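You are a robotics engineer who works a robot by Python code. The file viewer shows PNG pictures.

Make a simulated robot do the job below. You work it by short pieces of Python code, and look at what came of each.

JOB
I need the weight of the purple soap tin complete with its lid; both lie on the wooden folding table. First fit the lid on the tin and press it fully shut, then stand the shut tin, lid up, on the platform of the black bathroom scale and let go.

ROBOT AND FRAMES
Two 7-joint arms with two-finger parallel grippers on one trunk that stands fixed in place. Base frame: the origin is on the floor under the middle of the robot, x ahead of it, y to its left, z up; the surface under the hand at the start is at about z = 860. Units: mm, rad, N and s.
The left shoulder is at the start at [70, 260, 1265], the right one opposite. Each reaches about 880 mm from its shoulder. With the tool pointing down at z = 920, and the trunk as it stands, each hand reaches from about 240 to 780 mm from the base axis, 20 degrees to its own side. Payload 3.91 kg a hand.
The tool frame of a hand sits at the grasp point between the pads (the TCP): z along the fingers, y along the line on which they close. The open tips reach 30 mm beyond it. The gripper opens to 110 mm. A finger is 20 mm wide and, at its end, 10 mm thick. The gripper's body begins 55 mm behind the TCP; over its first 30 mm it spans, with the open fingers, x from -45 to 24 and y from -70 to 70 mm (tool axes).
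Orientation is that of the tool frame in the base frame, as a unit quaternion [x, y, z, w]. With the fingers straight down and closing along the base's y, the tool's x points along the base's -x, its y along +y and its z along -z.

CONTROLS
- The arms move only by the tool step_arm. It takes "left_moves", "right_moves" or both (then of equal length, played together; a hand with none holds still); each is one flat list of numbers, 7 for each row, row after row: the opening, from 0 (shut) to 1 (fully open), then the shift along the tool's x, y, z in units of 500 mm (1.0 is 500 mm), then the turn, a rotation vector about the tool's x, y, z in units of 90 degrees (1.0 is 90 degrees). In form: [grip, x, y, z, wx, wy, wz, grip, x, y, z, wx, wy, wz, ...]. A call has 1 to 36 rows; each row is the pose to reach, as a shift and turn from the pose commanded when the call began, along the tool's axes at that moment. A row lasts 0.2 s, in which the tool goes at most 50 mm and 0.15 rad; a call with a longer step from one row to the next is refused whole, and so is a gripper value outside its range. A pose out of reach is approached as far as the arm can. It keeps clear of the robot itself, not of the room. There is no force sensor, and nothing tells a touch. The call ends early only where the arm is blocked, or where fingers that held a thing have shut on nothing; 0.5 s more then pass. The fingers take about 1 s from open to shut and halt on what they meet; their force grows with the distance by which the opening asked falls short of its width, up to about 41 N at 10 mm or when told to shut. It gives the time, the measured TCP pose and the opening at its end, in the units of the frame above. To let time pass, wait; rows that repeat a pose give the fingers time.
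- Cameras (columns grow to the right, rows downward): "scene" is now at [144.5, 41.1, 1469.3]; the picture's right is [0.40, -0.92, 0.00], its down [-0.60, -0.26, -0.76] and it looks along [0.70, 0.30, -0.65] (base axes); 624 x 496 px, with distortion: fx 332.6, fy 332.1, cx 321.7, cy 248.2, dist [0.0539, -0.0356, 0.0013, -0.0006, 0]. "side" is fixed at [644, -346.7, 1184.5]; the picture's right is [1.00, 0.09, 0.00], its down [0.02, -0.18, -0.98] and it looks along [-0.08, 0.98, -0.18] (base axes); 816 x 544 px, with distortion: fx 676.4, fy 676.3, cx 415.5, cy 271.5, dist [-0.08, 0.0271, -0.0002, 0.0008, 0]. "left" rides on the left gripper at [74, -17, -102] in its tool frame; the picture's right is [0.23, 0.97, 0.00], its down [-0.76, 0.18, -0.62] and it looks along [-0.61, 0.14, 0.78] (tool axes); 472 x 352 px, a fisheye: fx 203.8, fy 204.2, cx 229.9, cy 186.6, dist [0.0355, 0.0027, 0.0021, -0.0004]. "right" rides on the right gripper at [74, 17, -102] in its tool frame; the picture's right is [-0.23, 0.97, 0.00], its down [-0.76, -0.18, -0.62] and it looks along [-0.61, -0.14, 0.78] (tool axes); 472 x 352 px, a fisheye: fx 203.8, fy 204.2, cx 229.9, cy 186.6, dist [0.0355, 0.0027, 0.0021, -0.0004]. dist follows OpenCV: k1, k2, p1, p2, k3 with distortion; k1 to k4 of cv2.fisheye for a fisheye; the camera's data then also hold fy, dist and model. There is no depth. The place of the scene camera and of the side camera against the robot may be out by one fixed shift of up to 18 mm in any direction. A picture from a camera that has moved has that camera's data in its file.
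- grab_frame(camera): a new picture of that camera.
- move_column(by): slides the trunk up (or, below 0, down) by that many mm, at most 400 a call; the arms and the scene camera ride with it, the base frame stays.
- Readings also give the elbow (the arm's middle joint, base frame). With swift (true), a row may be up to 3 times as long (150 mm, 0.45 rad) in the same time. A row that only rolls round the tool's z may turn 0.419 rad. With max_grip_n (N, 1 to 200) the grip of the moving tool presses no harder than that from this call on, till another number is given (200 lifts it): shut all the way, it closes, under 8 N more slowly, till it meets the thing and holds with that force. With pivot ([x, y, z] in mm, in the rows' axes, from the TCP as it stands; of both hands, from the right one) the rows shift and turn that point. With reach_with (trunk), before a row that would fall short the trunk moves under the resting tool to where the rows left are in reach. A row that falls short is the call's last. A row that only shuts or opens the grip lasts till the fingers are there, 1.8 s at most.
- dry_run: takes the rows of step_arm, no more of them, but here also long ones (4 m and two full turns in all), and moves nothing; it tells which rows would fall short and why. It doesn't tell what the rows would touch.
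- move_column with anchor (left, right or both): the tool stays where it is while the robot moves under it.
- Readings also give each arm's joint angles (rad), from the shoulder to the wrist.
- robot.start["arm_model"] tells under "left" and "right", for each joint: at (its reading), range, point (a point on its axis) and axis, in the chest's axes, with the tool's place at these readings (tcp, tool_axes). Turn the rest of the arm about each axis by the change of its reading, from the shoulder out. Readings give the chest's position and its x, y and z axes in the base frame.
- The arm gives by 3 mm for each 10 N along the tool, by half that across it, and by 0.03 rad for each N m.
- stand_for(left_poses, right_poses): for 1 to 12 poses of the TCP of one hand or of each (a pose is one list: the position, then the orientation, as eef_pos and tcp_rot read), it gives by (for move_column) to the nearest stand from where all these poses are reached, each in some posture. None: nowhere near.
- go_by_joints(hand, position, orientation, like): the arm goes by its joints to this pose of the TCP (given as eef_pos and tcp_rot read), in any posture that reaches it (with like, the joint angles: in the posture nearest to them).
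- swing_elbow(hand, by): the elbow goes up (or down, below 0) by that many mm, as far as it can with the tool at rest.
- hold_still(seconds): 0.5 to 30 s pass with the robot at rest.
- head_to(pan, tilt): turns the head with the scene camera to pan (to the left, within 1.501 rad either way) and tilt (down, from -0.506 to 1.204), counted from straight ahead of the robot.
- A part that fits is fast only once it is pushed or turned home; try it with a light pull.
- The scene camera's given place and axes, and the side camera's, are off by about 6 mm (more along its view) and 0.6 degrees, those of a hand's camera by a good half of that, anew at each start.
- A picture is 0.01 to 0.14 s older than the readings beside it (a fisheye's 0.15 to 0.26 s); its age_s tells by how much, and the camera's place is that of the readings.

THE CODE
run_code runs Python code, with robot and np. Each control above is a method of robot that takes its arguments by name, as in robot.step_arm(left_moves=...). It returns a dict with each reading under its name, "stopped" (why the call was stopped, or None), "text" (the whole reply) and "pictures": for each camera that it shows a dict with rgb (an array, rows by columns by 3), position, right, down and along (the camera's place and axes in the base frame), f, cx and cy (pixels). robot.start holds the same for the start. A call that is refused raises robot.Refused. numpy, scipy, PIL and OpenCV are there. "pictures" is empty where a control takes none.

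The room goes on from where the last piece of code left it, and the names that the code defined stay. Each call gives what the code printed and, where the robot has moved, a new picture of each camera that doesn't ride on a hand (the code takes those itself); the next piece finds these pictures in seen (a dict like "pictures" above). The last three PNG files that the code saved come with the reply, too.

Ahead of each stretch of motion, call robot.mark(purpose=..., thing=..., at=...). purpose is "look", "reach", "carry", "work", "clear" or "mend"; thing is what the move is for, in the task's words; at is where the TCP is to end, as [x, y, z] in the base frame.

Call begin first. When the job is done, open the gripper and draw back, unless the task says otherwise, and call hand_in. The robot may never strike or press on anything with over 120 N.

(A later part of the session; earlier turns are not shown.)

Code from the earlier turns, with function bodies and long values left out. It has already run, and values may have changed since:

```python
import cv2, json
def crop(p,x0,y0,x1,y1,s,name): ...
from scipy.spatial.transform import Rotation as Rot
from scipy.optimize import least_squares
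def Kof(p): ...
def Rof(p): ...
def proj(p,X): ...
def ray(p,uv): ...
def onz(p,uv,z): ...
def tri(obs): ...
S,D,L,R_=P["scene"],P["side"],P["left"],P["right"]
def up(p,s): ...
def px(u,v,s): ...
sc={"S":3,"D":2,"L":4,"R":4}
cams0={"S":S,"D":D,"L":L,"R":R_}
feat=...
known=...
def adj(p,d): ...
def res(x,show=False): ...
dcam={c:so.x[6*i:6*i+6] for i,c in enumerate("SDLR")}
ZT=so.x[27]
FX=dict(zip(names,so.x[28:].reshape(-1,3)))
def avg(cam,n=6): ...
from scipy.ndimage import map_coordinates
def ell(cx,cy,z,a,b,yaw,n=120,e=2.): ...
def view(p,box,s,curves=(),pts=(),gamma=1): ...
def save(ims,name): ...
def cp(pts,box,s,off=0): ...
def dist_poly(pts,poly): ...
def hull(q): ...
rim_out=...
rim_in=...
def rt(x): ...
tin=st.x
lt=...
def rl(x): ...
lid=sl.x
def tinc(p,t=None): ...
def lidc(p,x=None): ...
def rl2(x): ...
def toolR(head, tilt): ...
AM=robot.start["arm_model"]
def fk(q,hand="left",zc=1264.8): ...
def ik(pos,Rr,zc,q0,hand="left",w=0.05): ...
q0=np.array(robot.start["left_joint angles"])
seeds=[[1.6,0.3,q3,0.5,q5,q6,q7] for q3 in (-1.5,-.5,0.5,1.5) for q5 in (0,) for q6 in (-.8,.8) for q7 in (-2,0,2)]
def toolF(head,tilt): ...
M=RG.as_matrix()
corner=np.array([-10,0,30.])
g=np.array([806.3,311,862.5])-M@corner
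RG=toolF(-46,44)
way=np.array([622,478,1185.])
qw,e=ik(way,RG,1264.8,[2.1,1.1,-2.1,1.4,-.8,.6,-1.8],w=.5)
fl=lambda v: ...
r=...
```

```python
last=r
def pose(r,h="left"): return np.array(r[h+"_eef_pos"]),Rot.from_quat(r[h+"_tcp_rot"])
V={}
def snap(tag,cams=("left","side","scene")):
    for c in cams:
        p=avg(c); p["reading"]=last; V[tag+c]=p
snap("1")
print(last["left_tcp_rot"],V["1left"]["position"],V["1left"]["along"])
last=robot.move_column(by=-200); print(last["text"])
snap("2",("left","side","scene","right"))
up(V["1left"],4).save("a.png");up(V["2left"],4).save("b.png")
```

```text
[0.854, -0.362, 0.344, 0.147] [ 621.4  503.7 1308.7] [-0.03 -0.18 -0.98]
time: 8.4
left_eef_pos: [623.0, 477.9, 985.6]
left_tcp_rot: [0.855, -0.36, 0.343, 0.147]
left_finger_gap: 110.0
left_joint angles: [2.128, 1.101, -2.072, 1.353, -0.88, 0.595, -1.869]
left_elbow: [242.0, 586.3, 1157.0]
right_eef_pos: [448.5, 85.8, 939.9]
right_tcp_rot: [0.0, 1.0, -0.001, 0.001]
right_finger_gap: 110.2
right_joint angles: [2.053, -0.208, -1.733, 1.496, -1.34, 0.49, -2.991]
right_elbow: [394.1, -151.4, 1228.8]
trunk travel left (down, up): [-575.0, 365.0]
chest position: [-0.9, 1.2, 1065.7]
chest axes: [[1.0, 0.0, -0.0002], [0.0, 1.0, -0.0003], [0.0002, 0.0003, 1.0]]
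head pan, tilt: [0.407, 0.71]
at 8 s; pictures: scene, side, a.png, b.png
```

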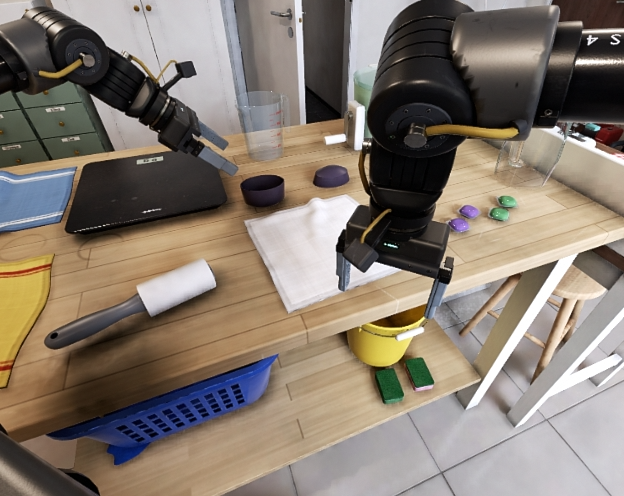

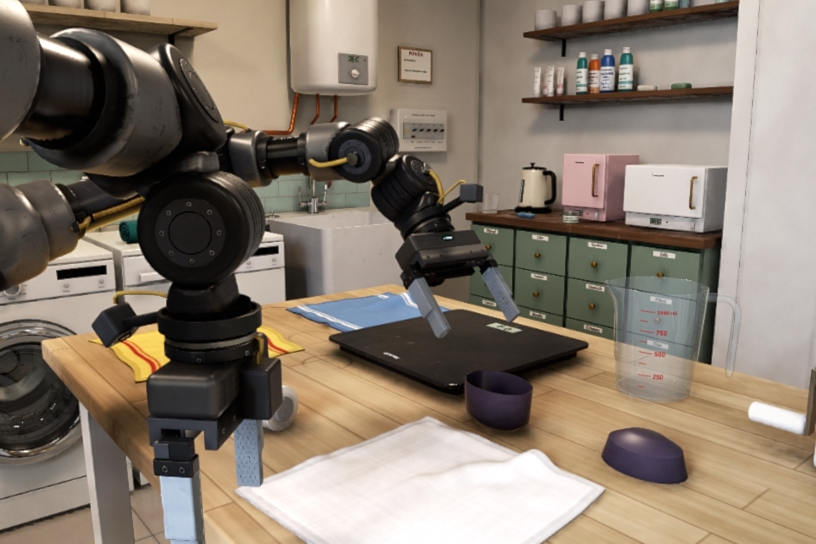

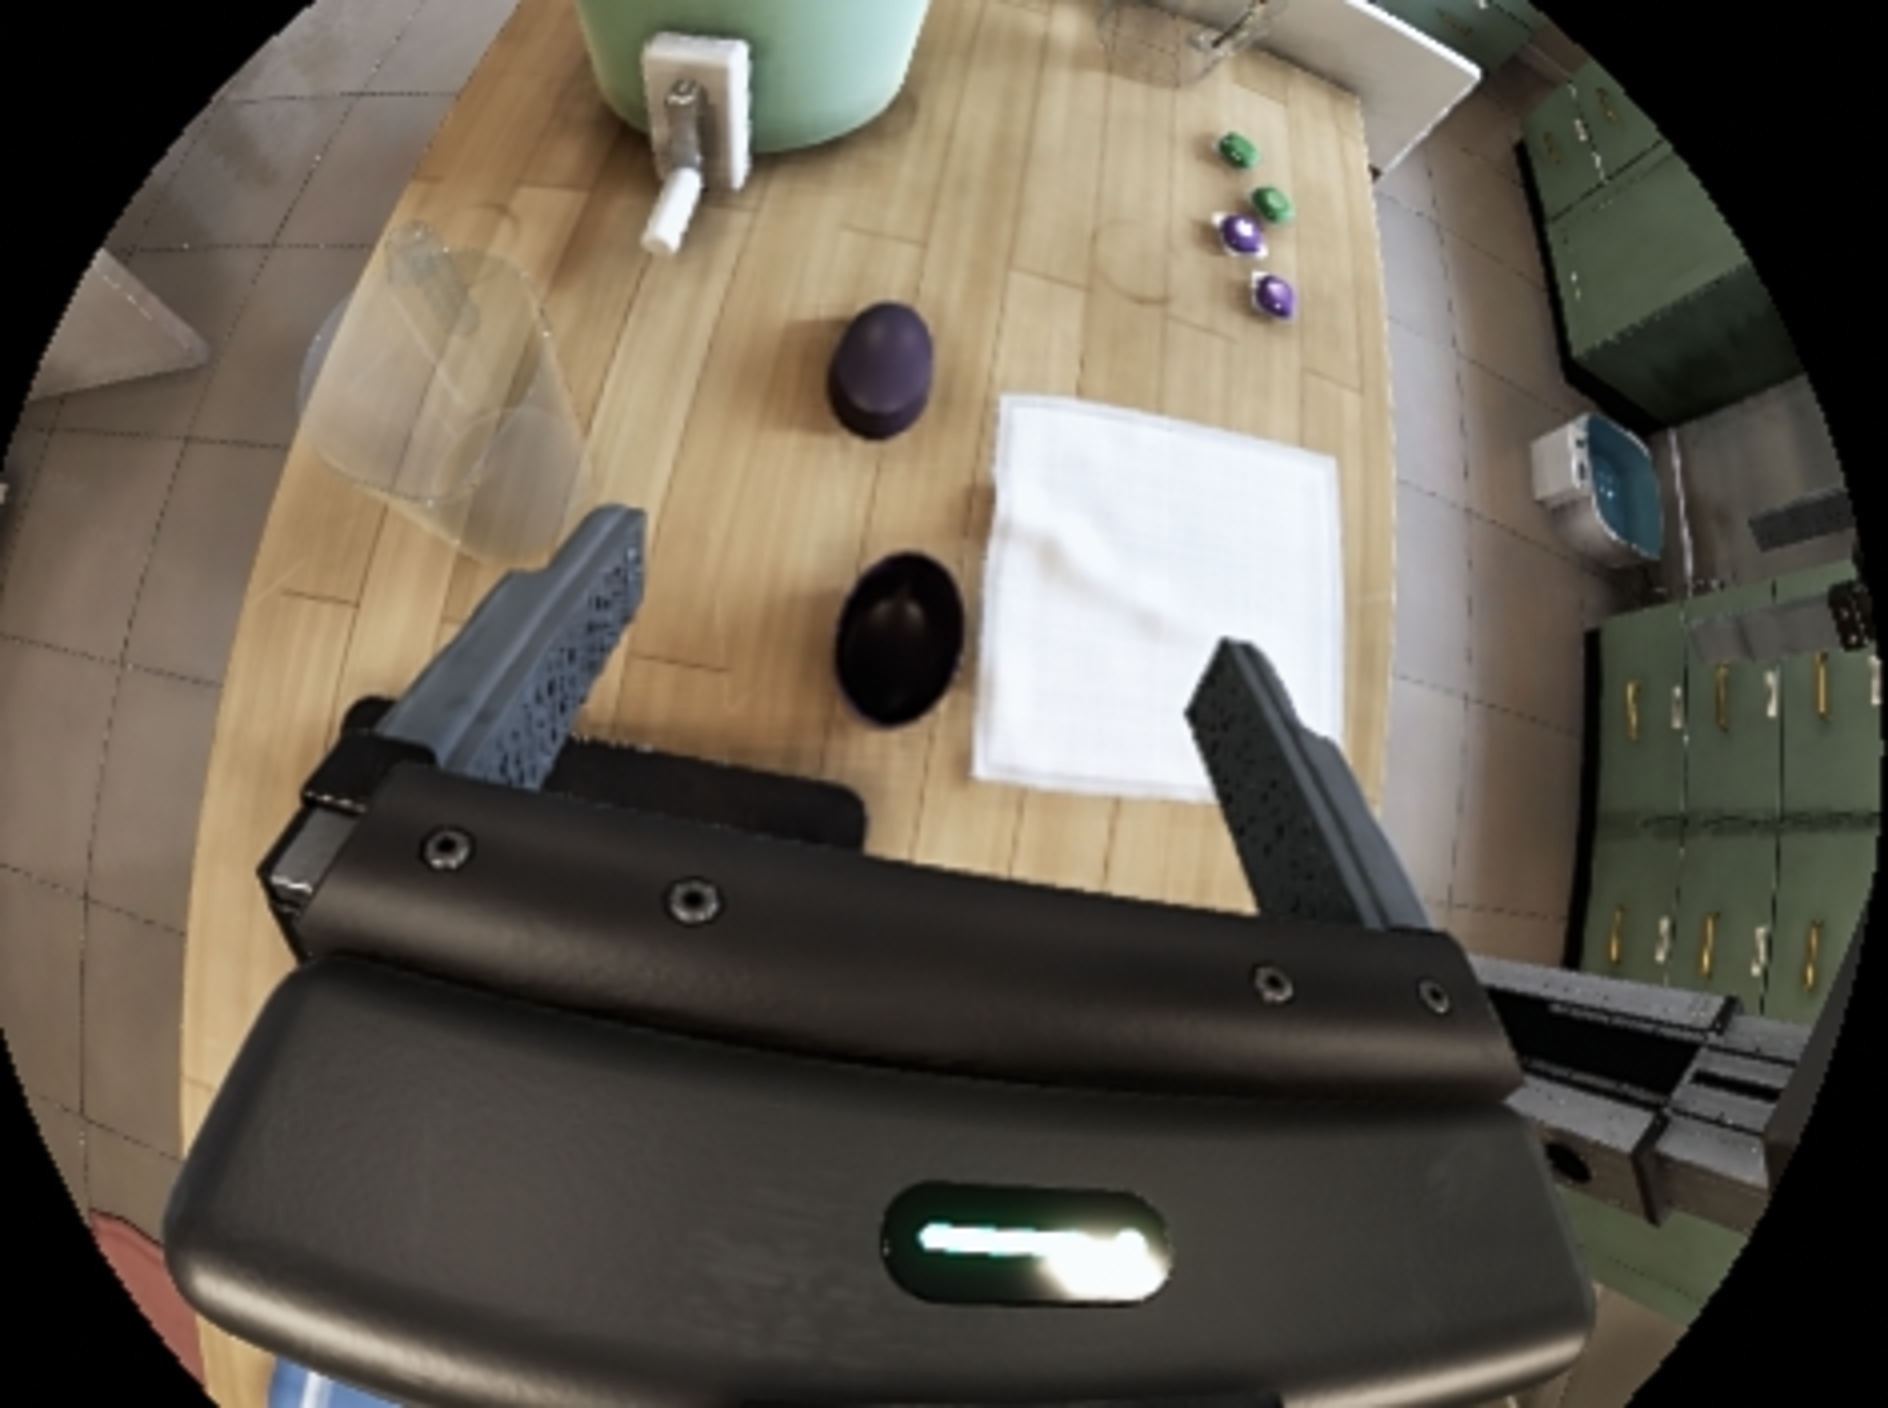

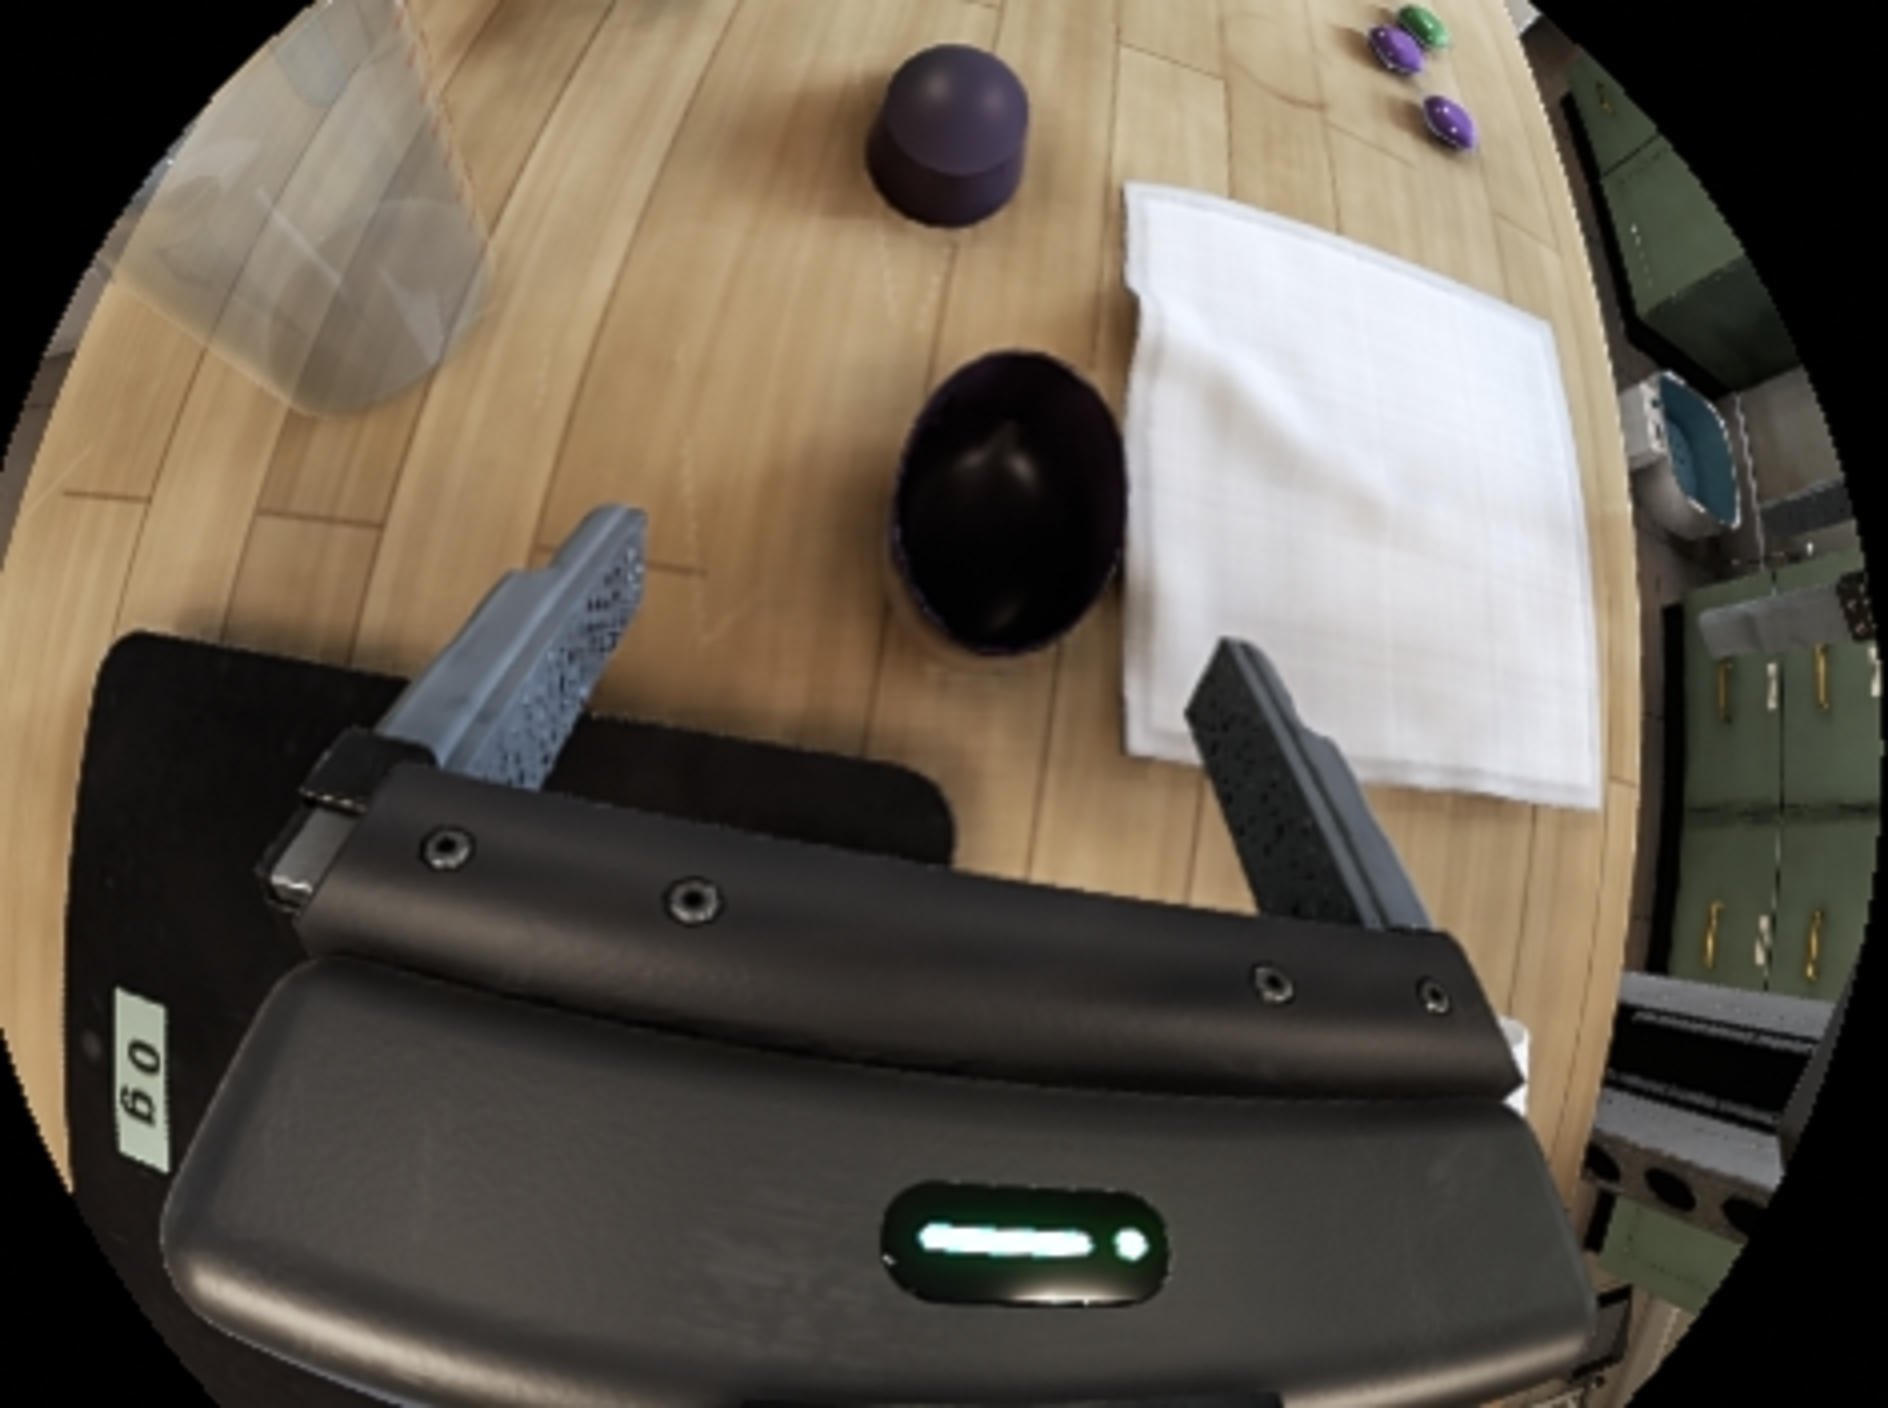

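```python
views={"S":("S",cams0["S"]),"D":("D",cams0["D"]),"L":("L",cams0["L"]),"R":("R",cams0["R"]),"L1":("L",V["1left"]),"L2":("L",V["2left"]),"S2":("S",V["2scene"]),"R2":("R",V["2right"])}
# camera-frame corrections
dc={c:np.r_[Rof(cams0[c])@dcam[c][:3],Rof(cams0[c])@dcam[c][3:]] for c in "SDLR"}
def adjc(p,d,e=np.zeros(6)):
    Rm=Rof(p); return adj(p,np.r_[Rm.T@d[:3],Rm.T@d[3:]]+e)
C={k:adjc(p,dc[c]) for k,(c,p) in views.items()}
save([view(C["L2"],(200,0,300,175),8,tinc(C["L2"])[:1]+lidc(C["L2"]),gamma=.5),view(C["L1"],(190,65,260,195),8,tinc(C["L1"])[:1]+lidc(C["L1"]),gamma=.5)],"a.png")
up(V["2scene"],3).save("b.png"); up(V["2right"],4).save("c.png")
```

```text
at 8 s; pictures: a.png, b.png, c.png
```

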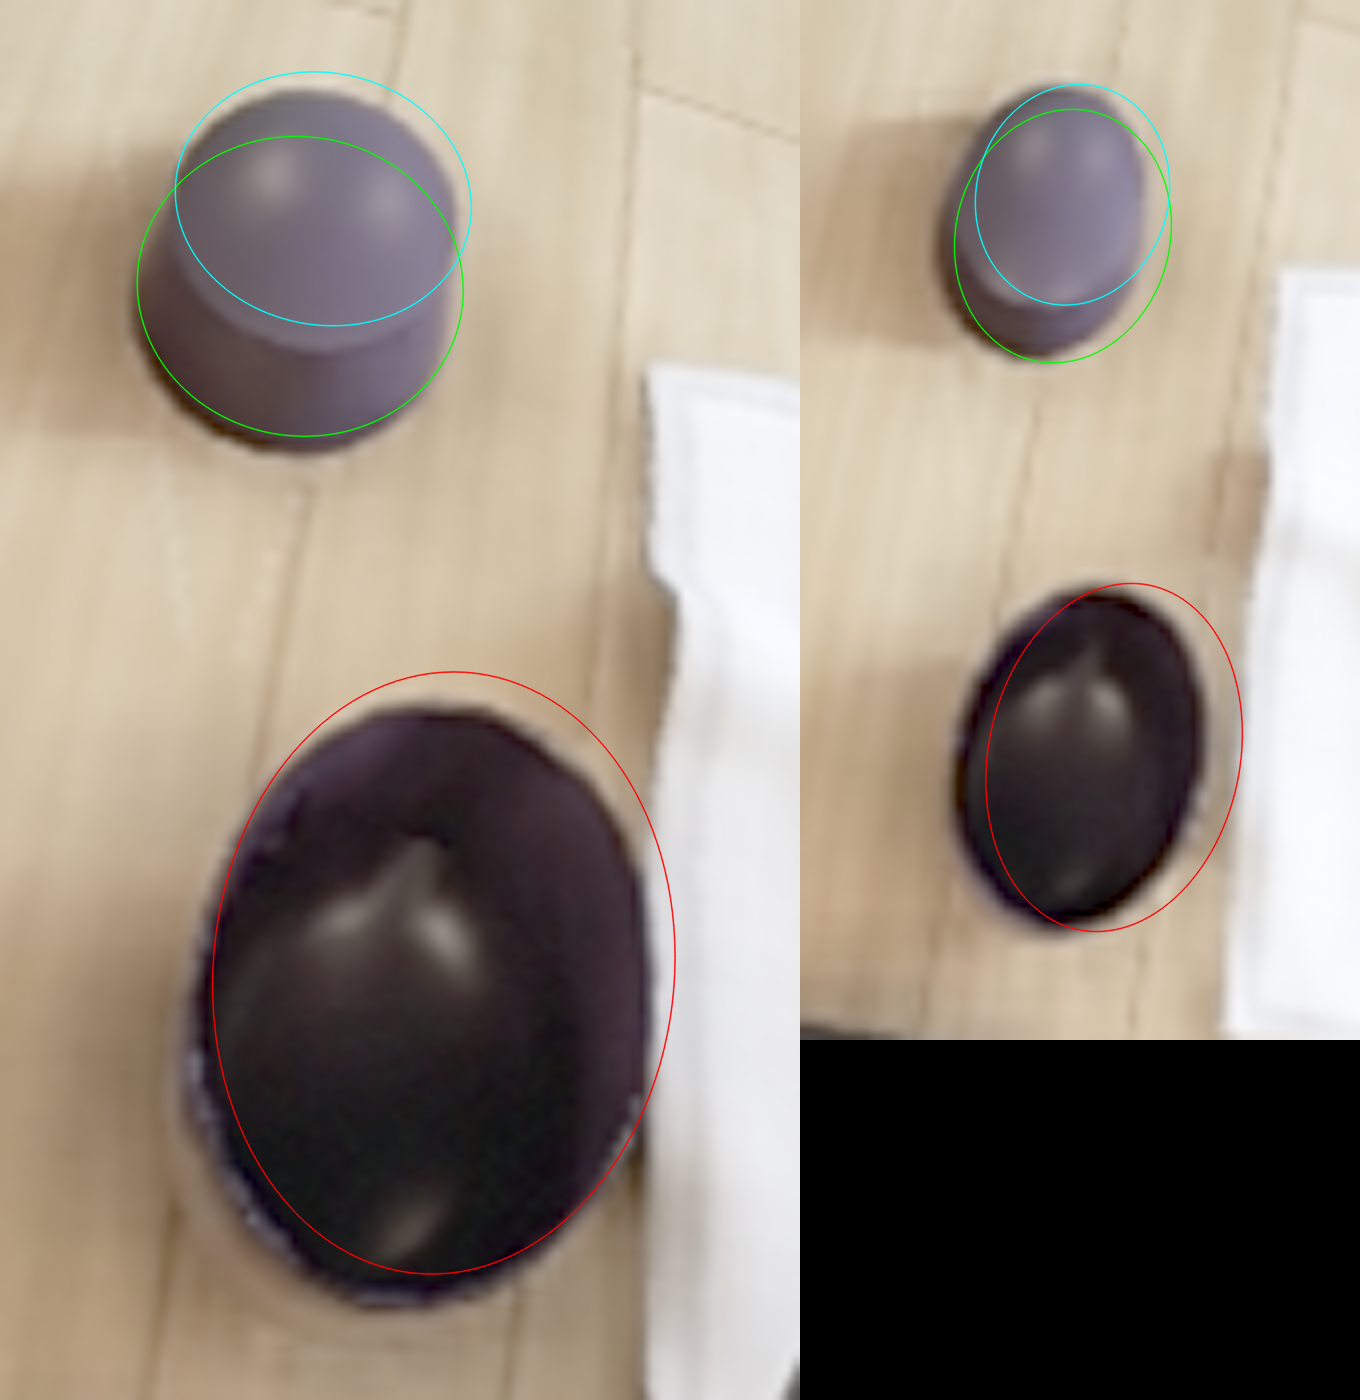

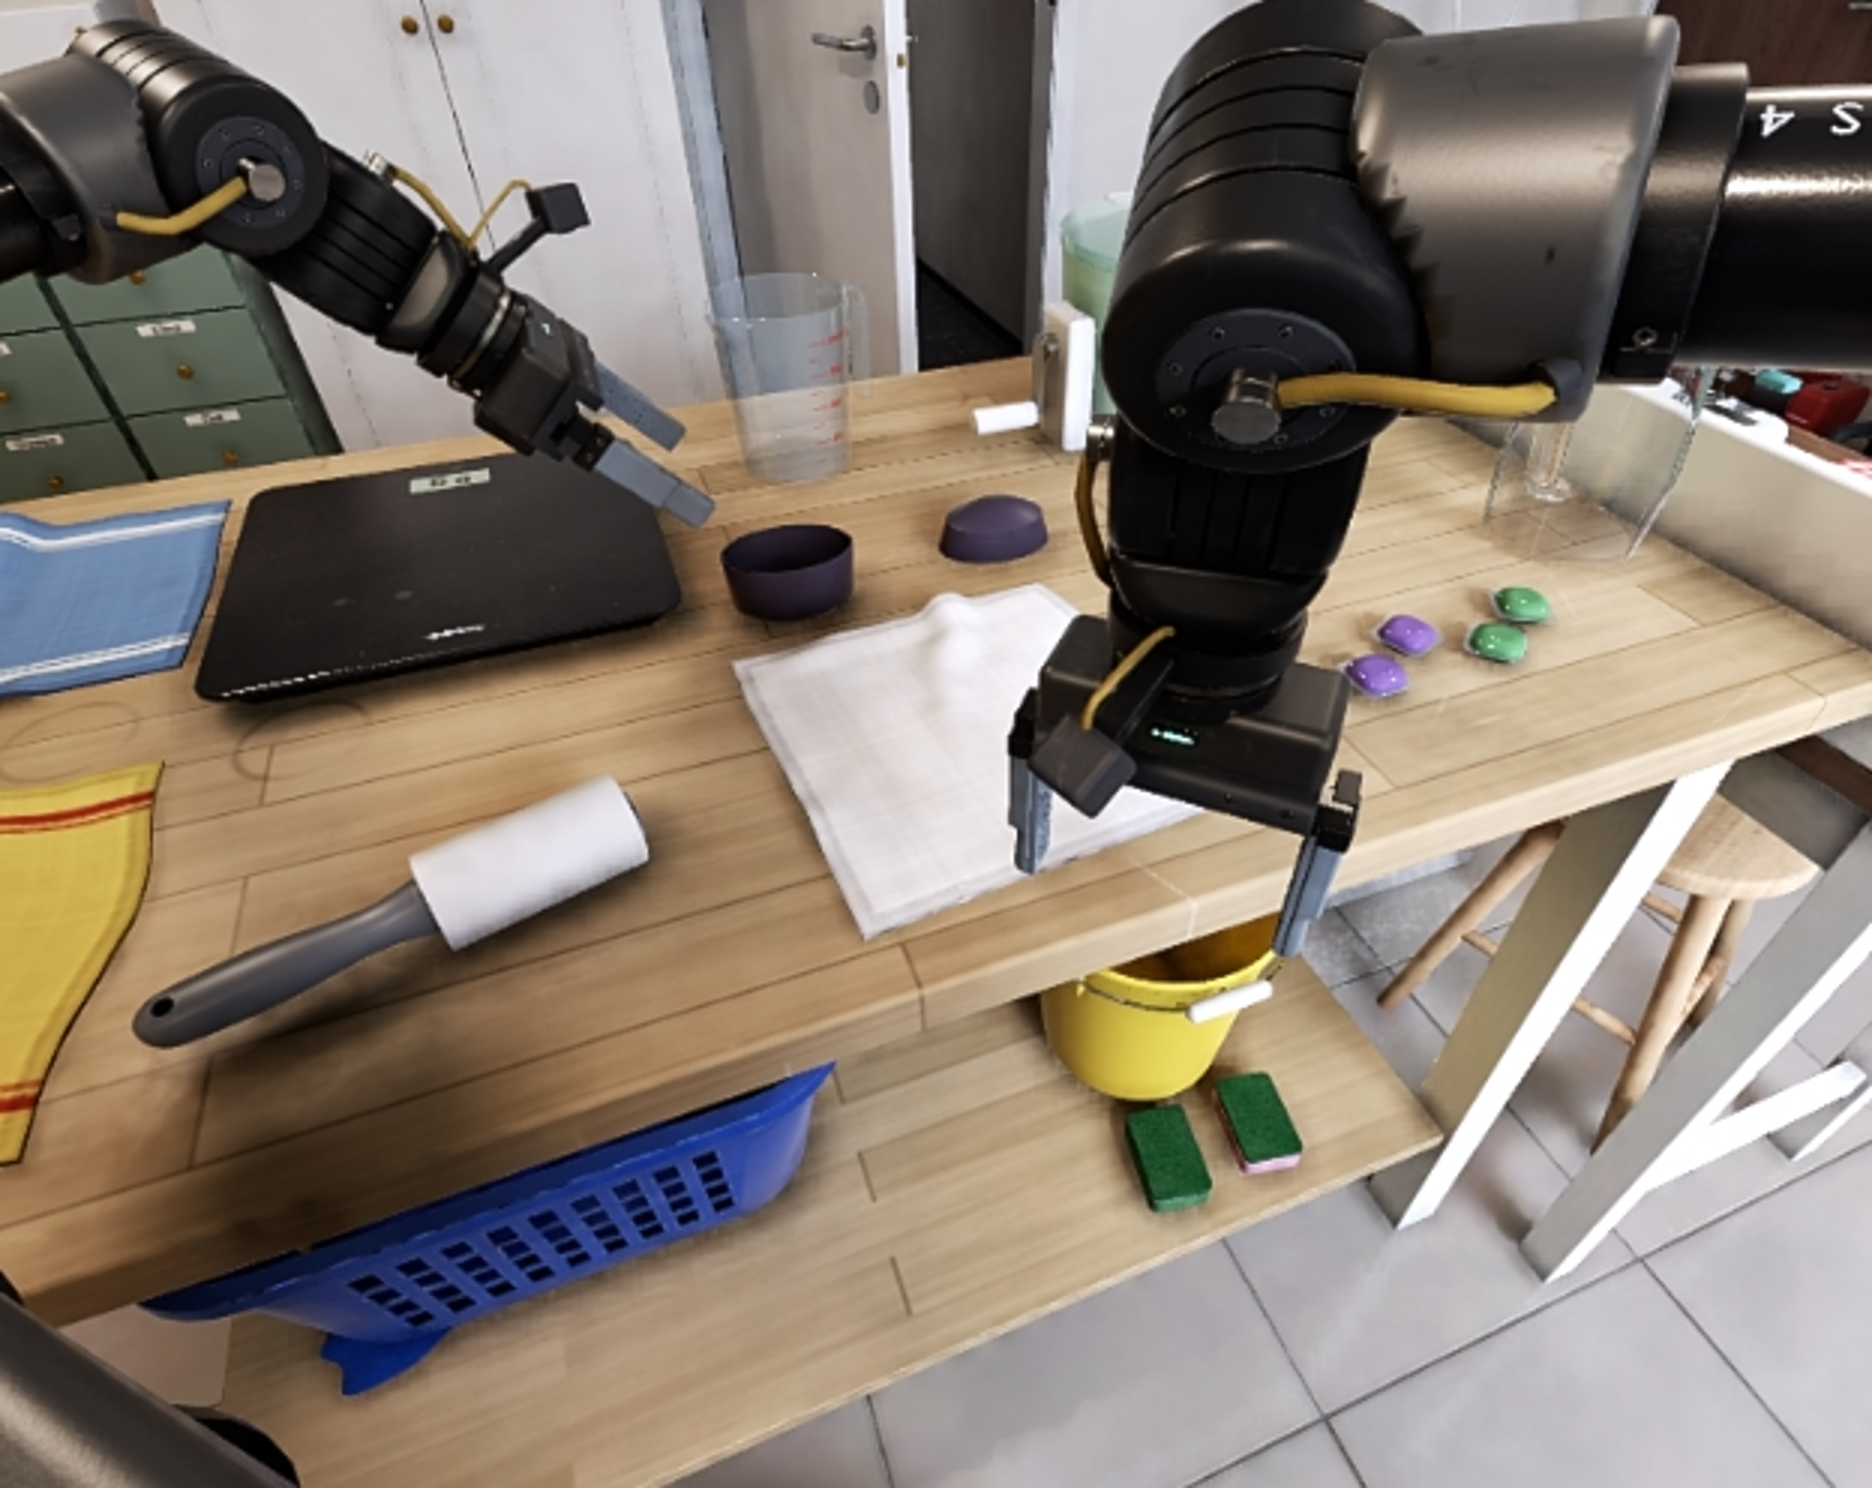

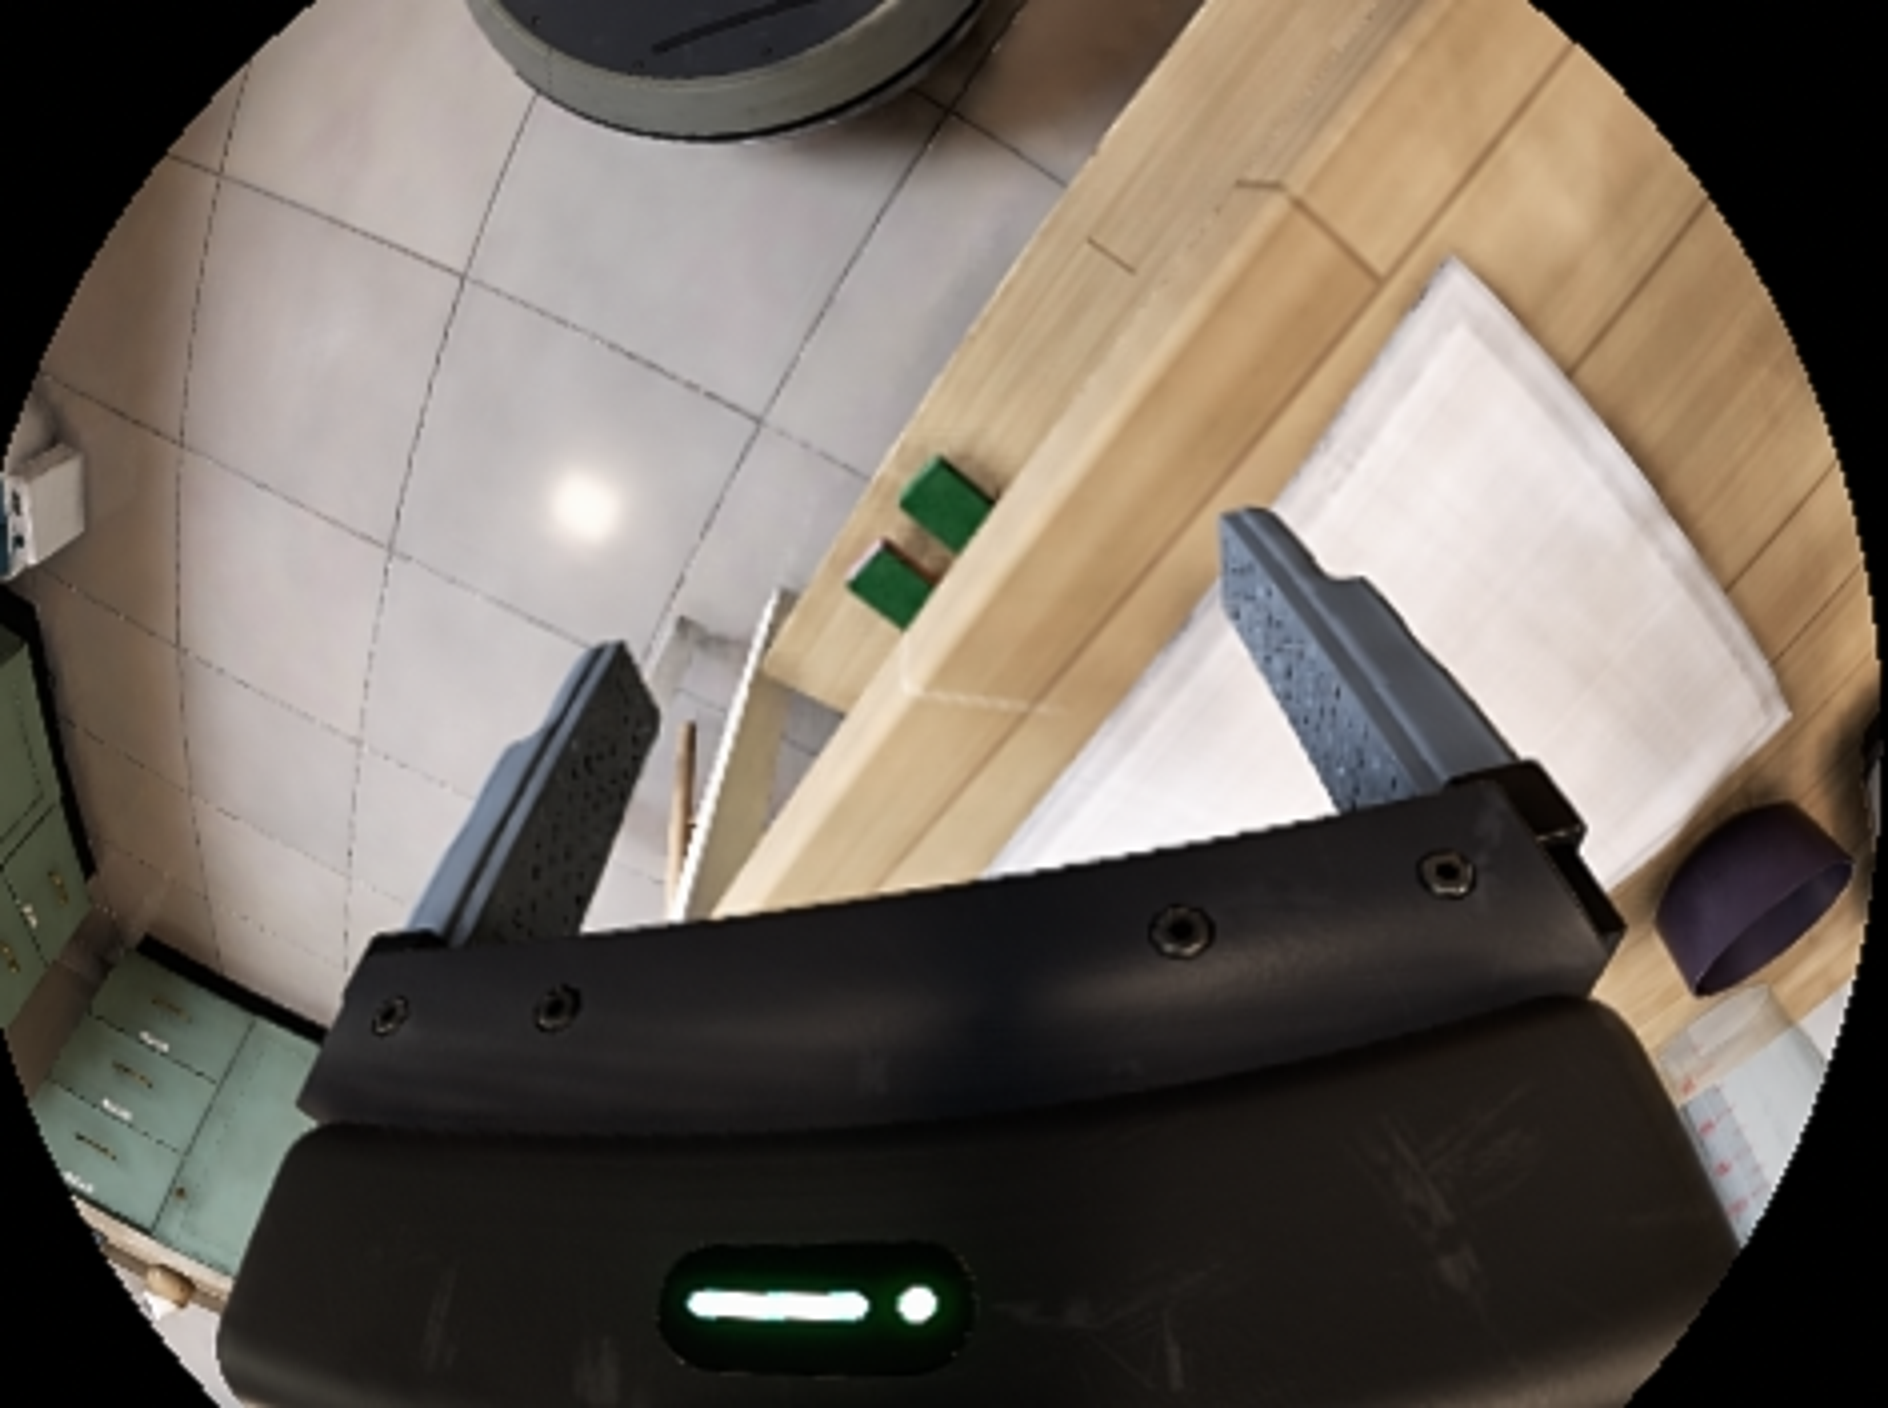

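```python
sc.update({"L1":4,"L2":4,"S2":3,"R2":4})
feat["w1"][1].update({"L1":(972,778),"L2":(1124,756),"S2":(730,662),"R2":(1793,714)})
feat["w2"][1].update({"L2":(1601,810),"S2":(865,940),"R2":(1453,254)})
feat["w3"][1].update({"L1":(1336,457),"L2":(1549,321)})
feat["w1"]=(None,feat["w1"][1])
feat["w4"]=(None,{"L1":(1001,394),"L2":(1124,181),"S2":(1038,582),"D":(1211,977)})
feat["y1"][1].update({"S2":(163,762)}); feat["y2"][1].update({"S2":(20,1163)})
feat["b1"][1].update({"S2":(181,667)}); feat["b2"][1].update({"S2":(232,499)})
feat["logo"][1].update({"S2":(454,632)}); feat["disp"][1].update({"S2":(449,481),"L2":(140,1081)})
feat["j1"][1].update({"S2":(903,946),"R2":(1382,279),"L2":(1608,778)}); feat["j3"][1].update({"S2":(261,805)})
feat["tc"][1].update({"L1":(1357,94)})
feat["j2"]=(0,{"L":(222,588),"R":(903,750),"L1":(1304,370),"L2":(1492,213),"S2":(1394,788),"S":(1320,987)})
feat["j4"]=(0,{"L1":(1014,269),"L2":(1117,42),"D":(1534,977)})
feat["j5"]=(0,{"L1":(1088,290),"L2":(1225,80)})
feat["j6"]=(0,{"L1":(358,603),"L2":(150,499)})
feat["j7"]=(0,{"L1":(727,670),"L2":(706,574)})
feat["j8"]=(0,{"L2":(384,526),"S":(745,676),"S2":(707,491)})
def edges(p,poly,mask=None,rng_=3.,ch=None,minc=12):
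    im=p["rgbf"]; im=im[...,0]*.5+im[...,1]*.5 if ch is None else im@np.array(ch)
    d=np.r_[0,np.cumsum(np.linalg.norm(np.diff(np.r_[poly,poly[:1]],axis=0),axis=1))]
    s=np.arange(0,d[-1],2.); cl=np.r_[poly,poly[:1]]
    q=np.c_[np.interp(s,d,cl[:,0]),np.interp(s,d,cl[:,1])]
    t=np.roll(q,-1,0)-np.roll(q,1,0); n=np.c_[t[:,1],-t[:,0]]; n/=np.linalg.norm(n,axis=1)[:,None]
    n*=np.sign(((q-q.mean(0))*n).sum(1).mean())
    u=np.arange(-rng_,rng_+.01,.1); out=[]
    for qi,ni in zip(q,n):
        if mask is not None and not mask(qi,ni): continue
        pr=0
        for o in (-.6,0,.6):
            pts=qi+u[:,None]*ni+o*np.array([ni[1],-ni[0]])
            pr=pr+(map_coordinates(im,[pts[:,1]+.6*ni[1],pts[:,0]+.6*ni[0]],order=1)-map_coordinates(im,[pts[:,1]-.6*ni[1],pts[:,0]-.6*ni[0]],order=1))/3
        k=pr.argmax()
        if pr[k]<minc or k<3 or k>len(u)-4: continue
        w=np.clip(pr-.6*pr[k],0,None)*(np.abs(u-u[k])<1.2)
        out.append(qi+ni*(w@u/w.sum()))
    return np.array(out)
def lidpts(x,dome=True):
    a=[ell(*x[:6]),ell(x[0],x[1],x[6],x[7],x[8],x[5])]
    if dome:
        for k in (.85,.7,.5,.3,.1): a.append(ell(x[0],x[1],x[6]+x[9]*np.cos(k*np.pi/2),x[7]*k,x[8]*k,x[5],40))
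    return np.vstack(a)
lid=np.r_[lid[:9],12.]
sh_={"L1":(-4,.3),"L2":(-3,4)}
for k in sh_: rim_out[k]=edges(C[k],proj(C[k],ell(*tin[:6]))+sh_[k],minc=25)
rim_out["S2"]=edges(C["S2"],proj(C["S2"],ell(*tin[:6])),lambda q,n:n[1]<-.3)
lsil={}
for k,s in {"L1":(-2.7,0),"L2":(-1.5,2.3),"S2":(0,0),"D":(0,0)}.items(): lsil[k]=edges(C[k],hull(proj(C[k],lidpts(lid)))+s)
lt["L2"]=cp([(175,240),(205,300),(260,341),(320,353),(380,338),(430,300)],(200,0),8)
for k in ("S","L","R"):
    c0=proj(C[k],tin[:3])[0]; upv=proj(C[k],tin[:3]+[0,0,10])[0]-c0; upv/=np.linalg.norm(upv)
    rim_out[k]=edges(C[k],proj(C[k],ell(*tin[:6])),lambda q,n:n@upv>.2,rng_=2)
def BA(show=True):
    global C,tin,lid,ZT,FX,dc,xBA
    vn=list(views); names=list(feat)
    X0=np.array([tri([(C[c],px(*uv,sc[c])) for c,uv in feat[n][1].items()])[0] for n in names])
    nv=len(vn)
    def unpack(x):
        d={c:x[6*i:6*i+6] for i,c in enumerate("SDLR")}; e=x[28:28+6*nv].reshape(nv,6); o=28+6*nv
        cs={k:adjc(views[k][1],d[views[k][0]],e[i]) for i,k in enumerate(vn)}
        return d,x[24:27],x[27],e,cs,x[o:o+7],x[o+7:o+17],x[o+17:].reshape(-1,3)
    def f(x,show=False):
        d,sh,zt,e,cs,t,l,X=unpack(x); r=[]
        for k in vn:
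            idx=[i for i,n in enumerate(names) if k in feat[n][1]]
            if idx:
                er=proj(cs[k],X[idx])-np.array([px(*feat[names[i]][1][k],sc[k]) for i in idx]); r.append(er.ravel()/.35)
                if show: print(k,"rms",er.std().round(2),[(names[i],a.round(1)) for i,a in zip(idx,er) if np.abs(a).max()>.9])
        r.append([(X[i,2]-zt-feat[n][0])/(.3 if feat[n][0]==0 else 1) for i,n in enumerate(names) if feat[n][0] is not None])
        for c,Xk,uv in known:
            ee=e[vn.index(c)][:3] if c[0] in "LR" else 0
            er=proj(cs[c],Xk+ee)[0]-px(*uv,sc[c]); r.append(er/1.2)
            if show: print("k",c,er,end=" ")
        def add(nm,k,er,sig):
            w=min(1,np.sqrt(20/len(er))); r.append(er/sig*w)
            if show: print(nm,k,len(er),er.mean().round(2),er.std().round(2))
        for k in rim_out: add("rim",k,dist_poly(rim_out[k],proj(cs[k],ell(*t[:6]))),.3)
        for k in rim_in: add("rin",k,dist_poly(rim_in[k],proj(cs[k],ell(t[0],t[1],t[2],t[3]-t[6],t[4]-t[6],t[5]))),.4)
        LP=lidpts(l)
        for k in lsil: add("lsil",k,dist_poly(lsil[k],hull(proj(cs[k],LP))),.3)
        for k in lt: add("lt",k,dist_poly(lt[k],proj(cs[k],ell(l[0],l[1],l[6],l[7],l[8],l[5]))),.5)
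        r+=[(Rof(cams0["S"]).T@d["S"][:3]-sh)/5,(Rof(cams0["D"]).T@d["D"][:3]-sh)/5,sh/10,d["L"][:3]/2.5,d["R"][:3]/2.5,d["S"][3:]/.008,d["D"][3:]/.008,d["L"][3:]/.005,d["R"][3:]/.005,[(zt-860)/8],(e/([.5]*3+[.0012]*3)).ravel()]
        return np.concatenate([np.ravel(a) for a in r])
    x0=np.r_[np.concatenate([dc[c] for c in "SDLR"]),np.zeros(3),ZT,np.zeros(6*nv),tin,lid,X0.ravel()]
    s=least_squares(f,x0,x_scale="jac",loss="soft_l1",f_scale=2,max_nfev=14)
    if show: f(s.x,True)
    dc,sh,ZT,e,C,tin,lid,X=unpack(s.x); FX=dict(zip(names,X))
    for c in dc: print(c,dc[c]*[1,1,1,1e3,1e3,1e3])
    print(e*[1,1,1,1e3,1e3,1e3]); print("ZT",ZT,"tin",tin,np.degrees(tin[5]),"lid",lid,np.degrees(lid[5]))
    cov=np.linalg.inv(s.jac.T@s.jac); sd=np.sqrt(np.diag(cov)); o=28+6*nv; print("sd zt",sd[27],"tin",sd[o:o+6],"lid",sd[o+7:o+13])
import time; t0=time.time(); BA(); print(time.time()-t0)
```

```text
S rms 1.93 [('j2', array([ -0.3, -10.4]))]
D rms 15.4 [('j4', array([-44.1,  48.2]))]
L rms 0.85 [('j2', array([-3.6, -2.1]))]
R rms 3.53 [('j2', array([-12.8,  -0.1]))]
L1 rms 1.53 [('w3', array([ 0.1, -1.1])), ('j2', array([ 2.8, -4. ])), ('j4', array([-2.2, -3.2])), ('j6', array([-2.5, -0. ]))]
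L2 rms 0.73 [('j4', array([-1.1, -2.3])), ('j6', array([-1.4, -0.5])), ('j7', array([-1.2, -0.1]))]
S2 rms 1.7 [('j2', array([-1.4, -8.4])), ('j8', array([0.8, 1.3]))]
R2 rms 0.13 []
k S [ 1.44 -0.28] k S [1.33 0.68] k S [1.07 0.01] k S [-0.18 -0.25] k D [-0.05 -0.16] k D [-2.51 -0.33] k D [ 1.59 -0.04] k D [-0.09 -0.35] k L [-0.26  0.28] k L [-0.02  0.53] k L [-1.18  0.2 ] k L [-1.35  0.95] k R [-0.28 -0.67] k R [-0.48  0.16] k R [ 0.25 -0.97] k R [0.76 0.76] rim D 10 0.36 0.48
rim S 21 -0.01 0.09
rim L 23 -0.12 0.15
rim R 22 -0.04 0.11
rim L1 60 -0.07 0.28
rim L2 79 0.12 0.45
rim S2 24 -0.03 0.12
rin D 8 0.18 0.42
rin S 6 -0.34 0.12
rin L 6 -0.02 0.47
rin R 5 0.1 0.15
lsil L1 49 -0.02 0.18
lsil L2 70 -0.0 0.23
lsil S2 49 -0.07 0.15
lsil D 115 0.03 0.17
lt D 10 0.0 0.24
lt S 4 -0.07 0.17
lt L2 6 0.11 0.32
S [-4.57  3.78 -4.85 -9.96 -4.94 -1.38]
D [-12.93   1.69   0.19  -5.66  -6.39  -3.24]
L [ -0.57   2.69   1.19   0.79 -10.98  -8.51]
R [ 0.52  0.45  5.26 -0.17 -4.46  1.1 ]
[[ 0.05  0.18 -0.06 -0.06  0.04  0.25]
 [-0.04  0.08 -0.03 -0.01 -0.09  0.07]
 [ 0.79  0.18  0.58 -0.44 -2.34 -0.21]
 [-0.13  0.    0.37  0.45 -0.27 -0.21]
 [-2.6  -2.34  0.85 -4.52  4.51  2.1 ]
 [ 1.08 -1.    1.21 -1.73 -3.19 -0.37]
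 [-0.09 -0.12  0.14 -0.01 -0.17 -0.24]
 [ 0.25 -0.15 -0.19 -0.53 -0.14 -0.22]]
ZT 858.6943379368828 tin [657.49 409.12 909.89  45.99  32.02  -0.85   1.12] -48.664499568223114 lid [806.19 311.01 859.48  46.28  32.31  -0.79 883.61  39.67  27.7   13.67] -45.501772091936296
sd zt 0.821749151996489 tin [0.66 0.53 0.72 0.16 0.13 0.01] lid [0.86 0.66 0.86 0.22 0.18 0.01]
11.045011043548584
at 8 s; pictures: none, as the robot has not moved
```

```python
p=avg("left"); print(p["age_s"],p["position"],V["2left"]["position"],np.abs(p["rgbf"]-V["2left"]["rgbf"]).mean())
g1=p["rgbf"].mean(2)[0:170,190:300];g2=V["2left"]["rgbf"].mean(2)[0:170,190:300]; print(cv2.phaseCorrelate(g1.astype(np.float64),g2.astype(np.float64)))
for k in ("1left","2left"):
    t,Rr=pose(V[k]["reading"]); print(Rr.inv().apply(V[k]["position"]-t),(Rof(V[k])@Rr.as_matrix()*1000).ravel())
t,Rr=pose(robot.start); print(Rr.inv().apply(L["position"]-t),(Rof(L)@Rr.as_matrix()*1000).ravel())
for rr in (robot.start,V["1left"]["reading"],V["2left"]["reading"]):
    pp,Rm,_=fk(rr["left_joint angles"],zc=rr["chest position"][2]); t,Rr=pose(rr); print("fk-read",pp+np.r_[rr["chest position"][:2],0]-t,1000*Rot.from_matrix(Rm@Rr.as_matrix().T).as_rotvec())
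feat["j2"]=(0,{"L1":(1304,370),"L2":(1492,213)}); del feat["j4"][1]["D"]
BA()
```

```text
0.193 [ 621.2  504.7 1109.8] [ 621.2  504.7 1109.8] 1.5172879
((-0.00799477452736852, -0.00666709038978297), 1.001851306644293)
[  72.21  -16.32 -102.38] [ 227.06  973.88   -0.56 -763.    177.53 -621.54 -605.21  141.56  783.38]
[  71.3   -16.86 -103.83] [ 225.08  974.34   -1.4  -763.27  175.43 -621.81 -605.61  141.03  783.17]
[  76.1  -16.9 -102. ] [ 228.02  973.66   -0.09 -760.34  178.   -624.66 -608.19  142.5   780.9 ]
fk-read [-1.74  0.17  0.52] [ 0.05 -1.02  1.83]
fk-read [-1.08 -0.96  0.88] [-0.37 -1.81 -0.58]
fk-read [-1.58  0.99 -0.29] [ 0.04 -3.1  -2.73]
S rms 0.28 []
D rms 0.23 []
L rms 0.38 [('tc', array([-0. , -1.1]))]
R rms 0.26 []
L1 rms 0.69 [('w3', array([ 0.2, -1.3])), ('j4', array([-1.3, -0.5])), ('j6', array([-0. ,  1.1])), ('j7', array([1.4, 0.7]))]
L2 rms 0.58 [('j2', array([0.1, 1. ])), ('j6', array([-1.7, -1. ]))]
S2 rms 0.35 [('j8', array([0.7, 1.3]))]
R2 rms 0.12 []
k S [ 1.63 -0.29] k S [1.55 0.71] k S [ 1.19 -0.09] k S [-0.08 -0.4 ] k D [-0.08 -0.16] k D [-2.49 -0.35] k D [ 1.65 -0.08] k D [-0.02 -0.38] k L [-0.59  0.82] k L [-0.33  0.99] k L [-1.77  0.65] k L [-1.93  1.33] k R [-0.42 -0.66] k R [-0.64  0.17] k R [ 0.1  -1.05] k R [0.59 0.68] rim D 10 0.39 0.48
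rim S 21 -0.01 0.09
rim L 23 -0.08 0.14
rim R 22 -0.03 0.11
rim L1 60 -0.1 0.29
rim L2 79 0.09 0.45
rim S2 24 -0.03 0.13
rin D 8 0.19 0.38
rin S 6 -0.3 0.11
rin L 6 -0.01 0.46
rin R 5 0.11 0.17
lsil L1 49 -0.02 0.16
lsil L2 70 0.01 0.2
lsil S2 49 -0.06 0.12
lsil D 115 0.02 0.13
lt D 10 -0.04 0.23
lt S 4 -0.06 0.15
lt L2 6 0.19 0.31
S [-4.62  3.8  -5.15 -9.97 -5.   -1.11]
D [-12.97   1.69   0.45  -5.68  -6.46  -3.34]
L [-0.35  2.3   0.81  0.51 -9.83 -8.76]
R [ 0.54  0.47  5.25 -0.35 -4.05  1.09]
[[ 0.03  0.19 -0.13  0.11  0.14  0.31]
 [-0.04  0.08 -0.01 -0.02 -0.04  0.08]
 [ 1.05  0.09  0.55 -0.51 -2.61 -0.41]
 [-0.05  0.15  0.15  0.36 -0.11  0.42]
 [-2.42 -1.73  0.26 -3.33  4.69  1.42]
 [ 0.97 -0.42  0.75 -0.63 -3.01 -0.72]
 [-0.16 -0.13  0.1   0.02 -0.03 -0.15]
 [ 0.18 -0.15 -0.18 -0.46 -0.06 -0.1 ]]
ZT 858.9367818510094 tin [657.37 409.49 909.73  46.04  32.08  -0.85   1.32] -48.746054752503355 lid [806.06 311.33 859.34  46.32  32.27  -0.79 883.44  39.66  27.59  13.89] -45.303214108247396
sd zt 0.8002582249443576 tin [0.65 0.48 0.7  0.16 0.13 0.01] lid [0.84 0.63 0.83 0.22 0.18 0.01]
at 8 s; pictures: none, as the robot has not moved
```

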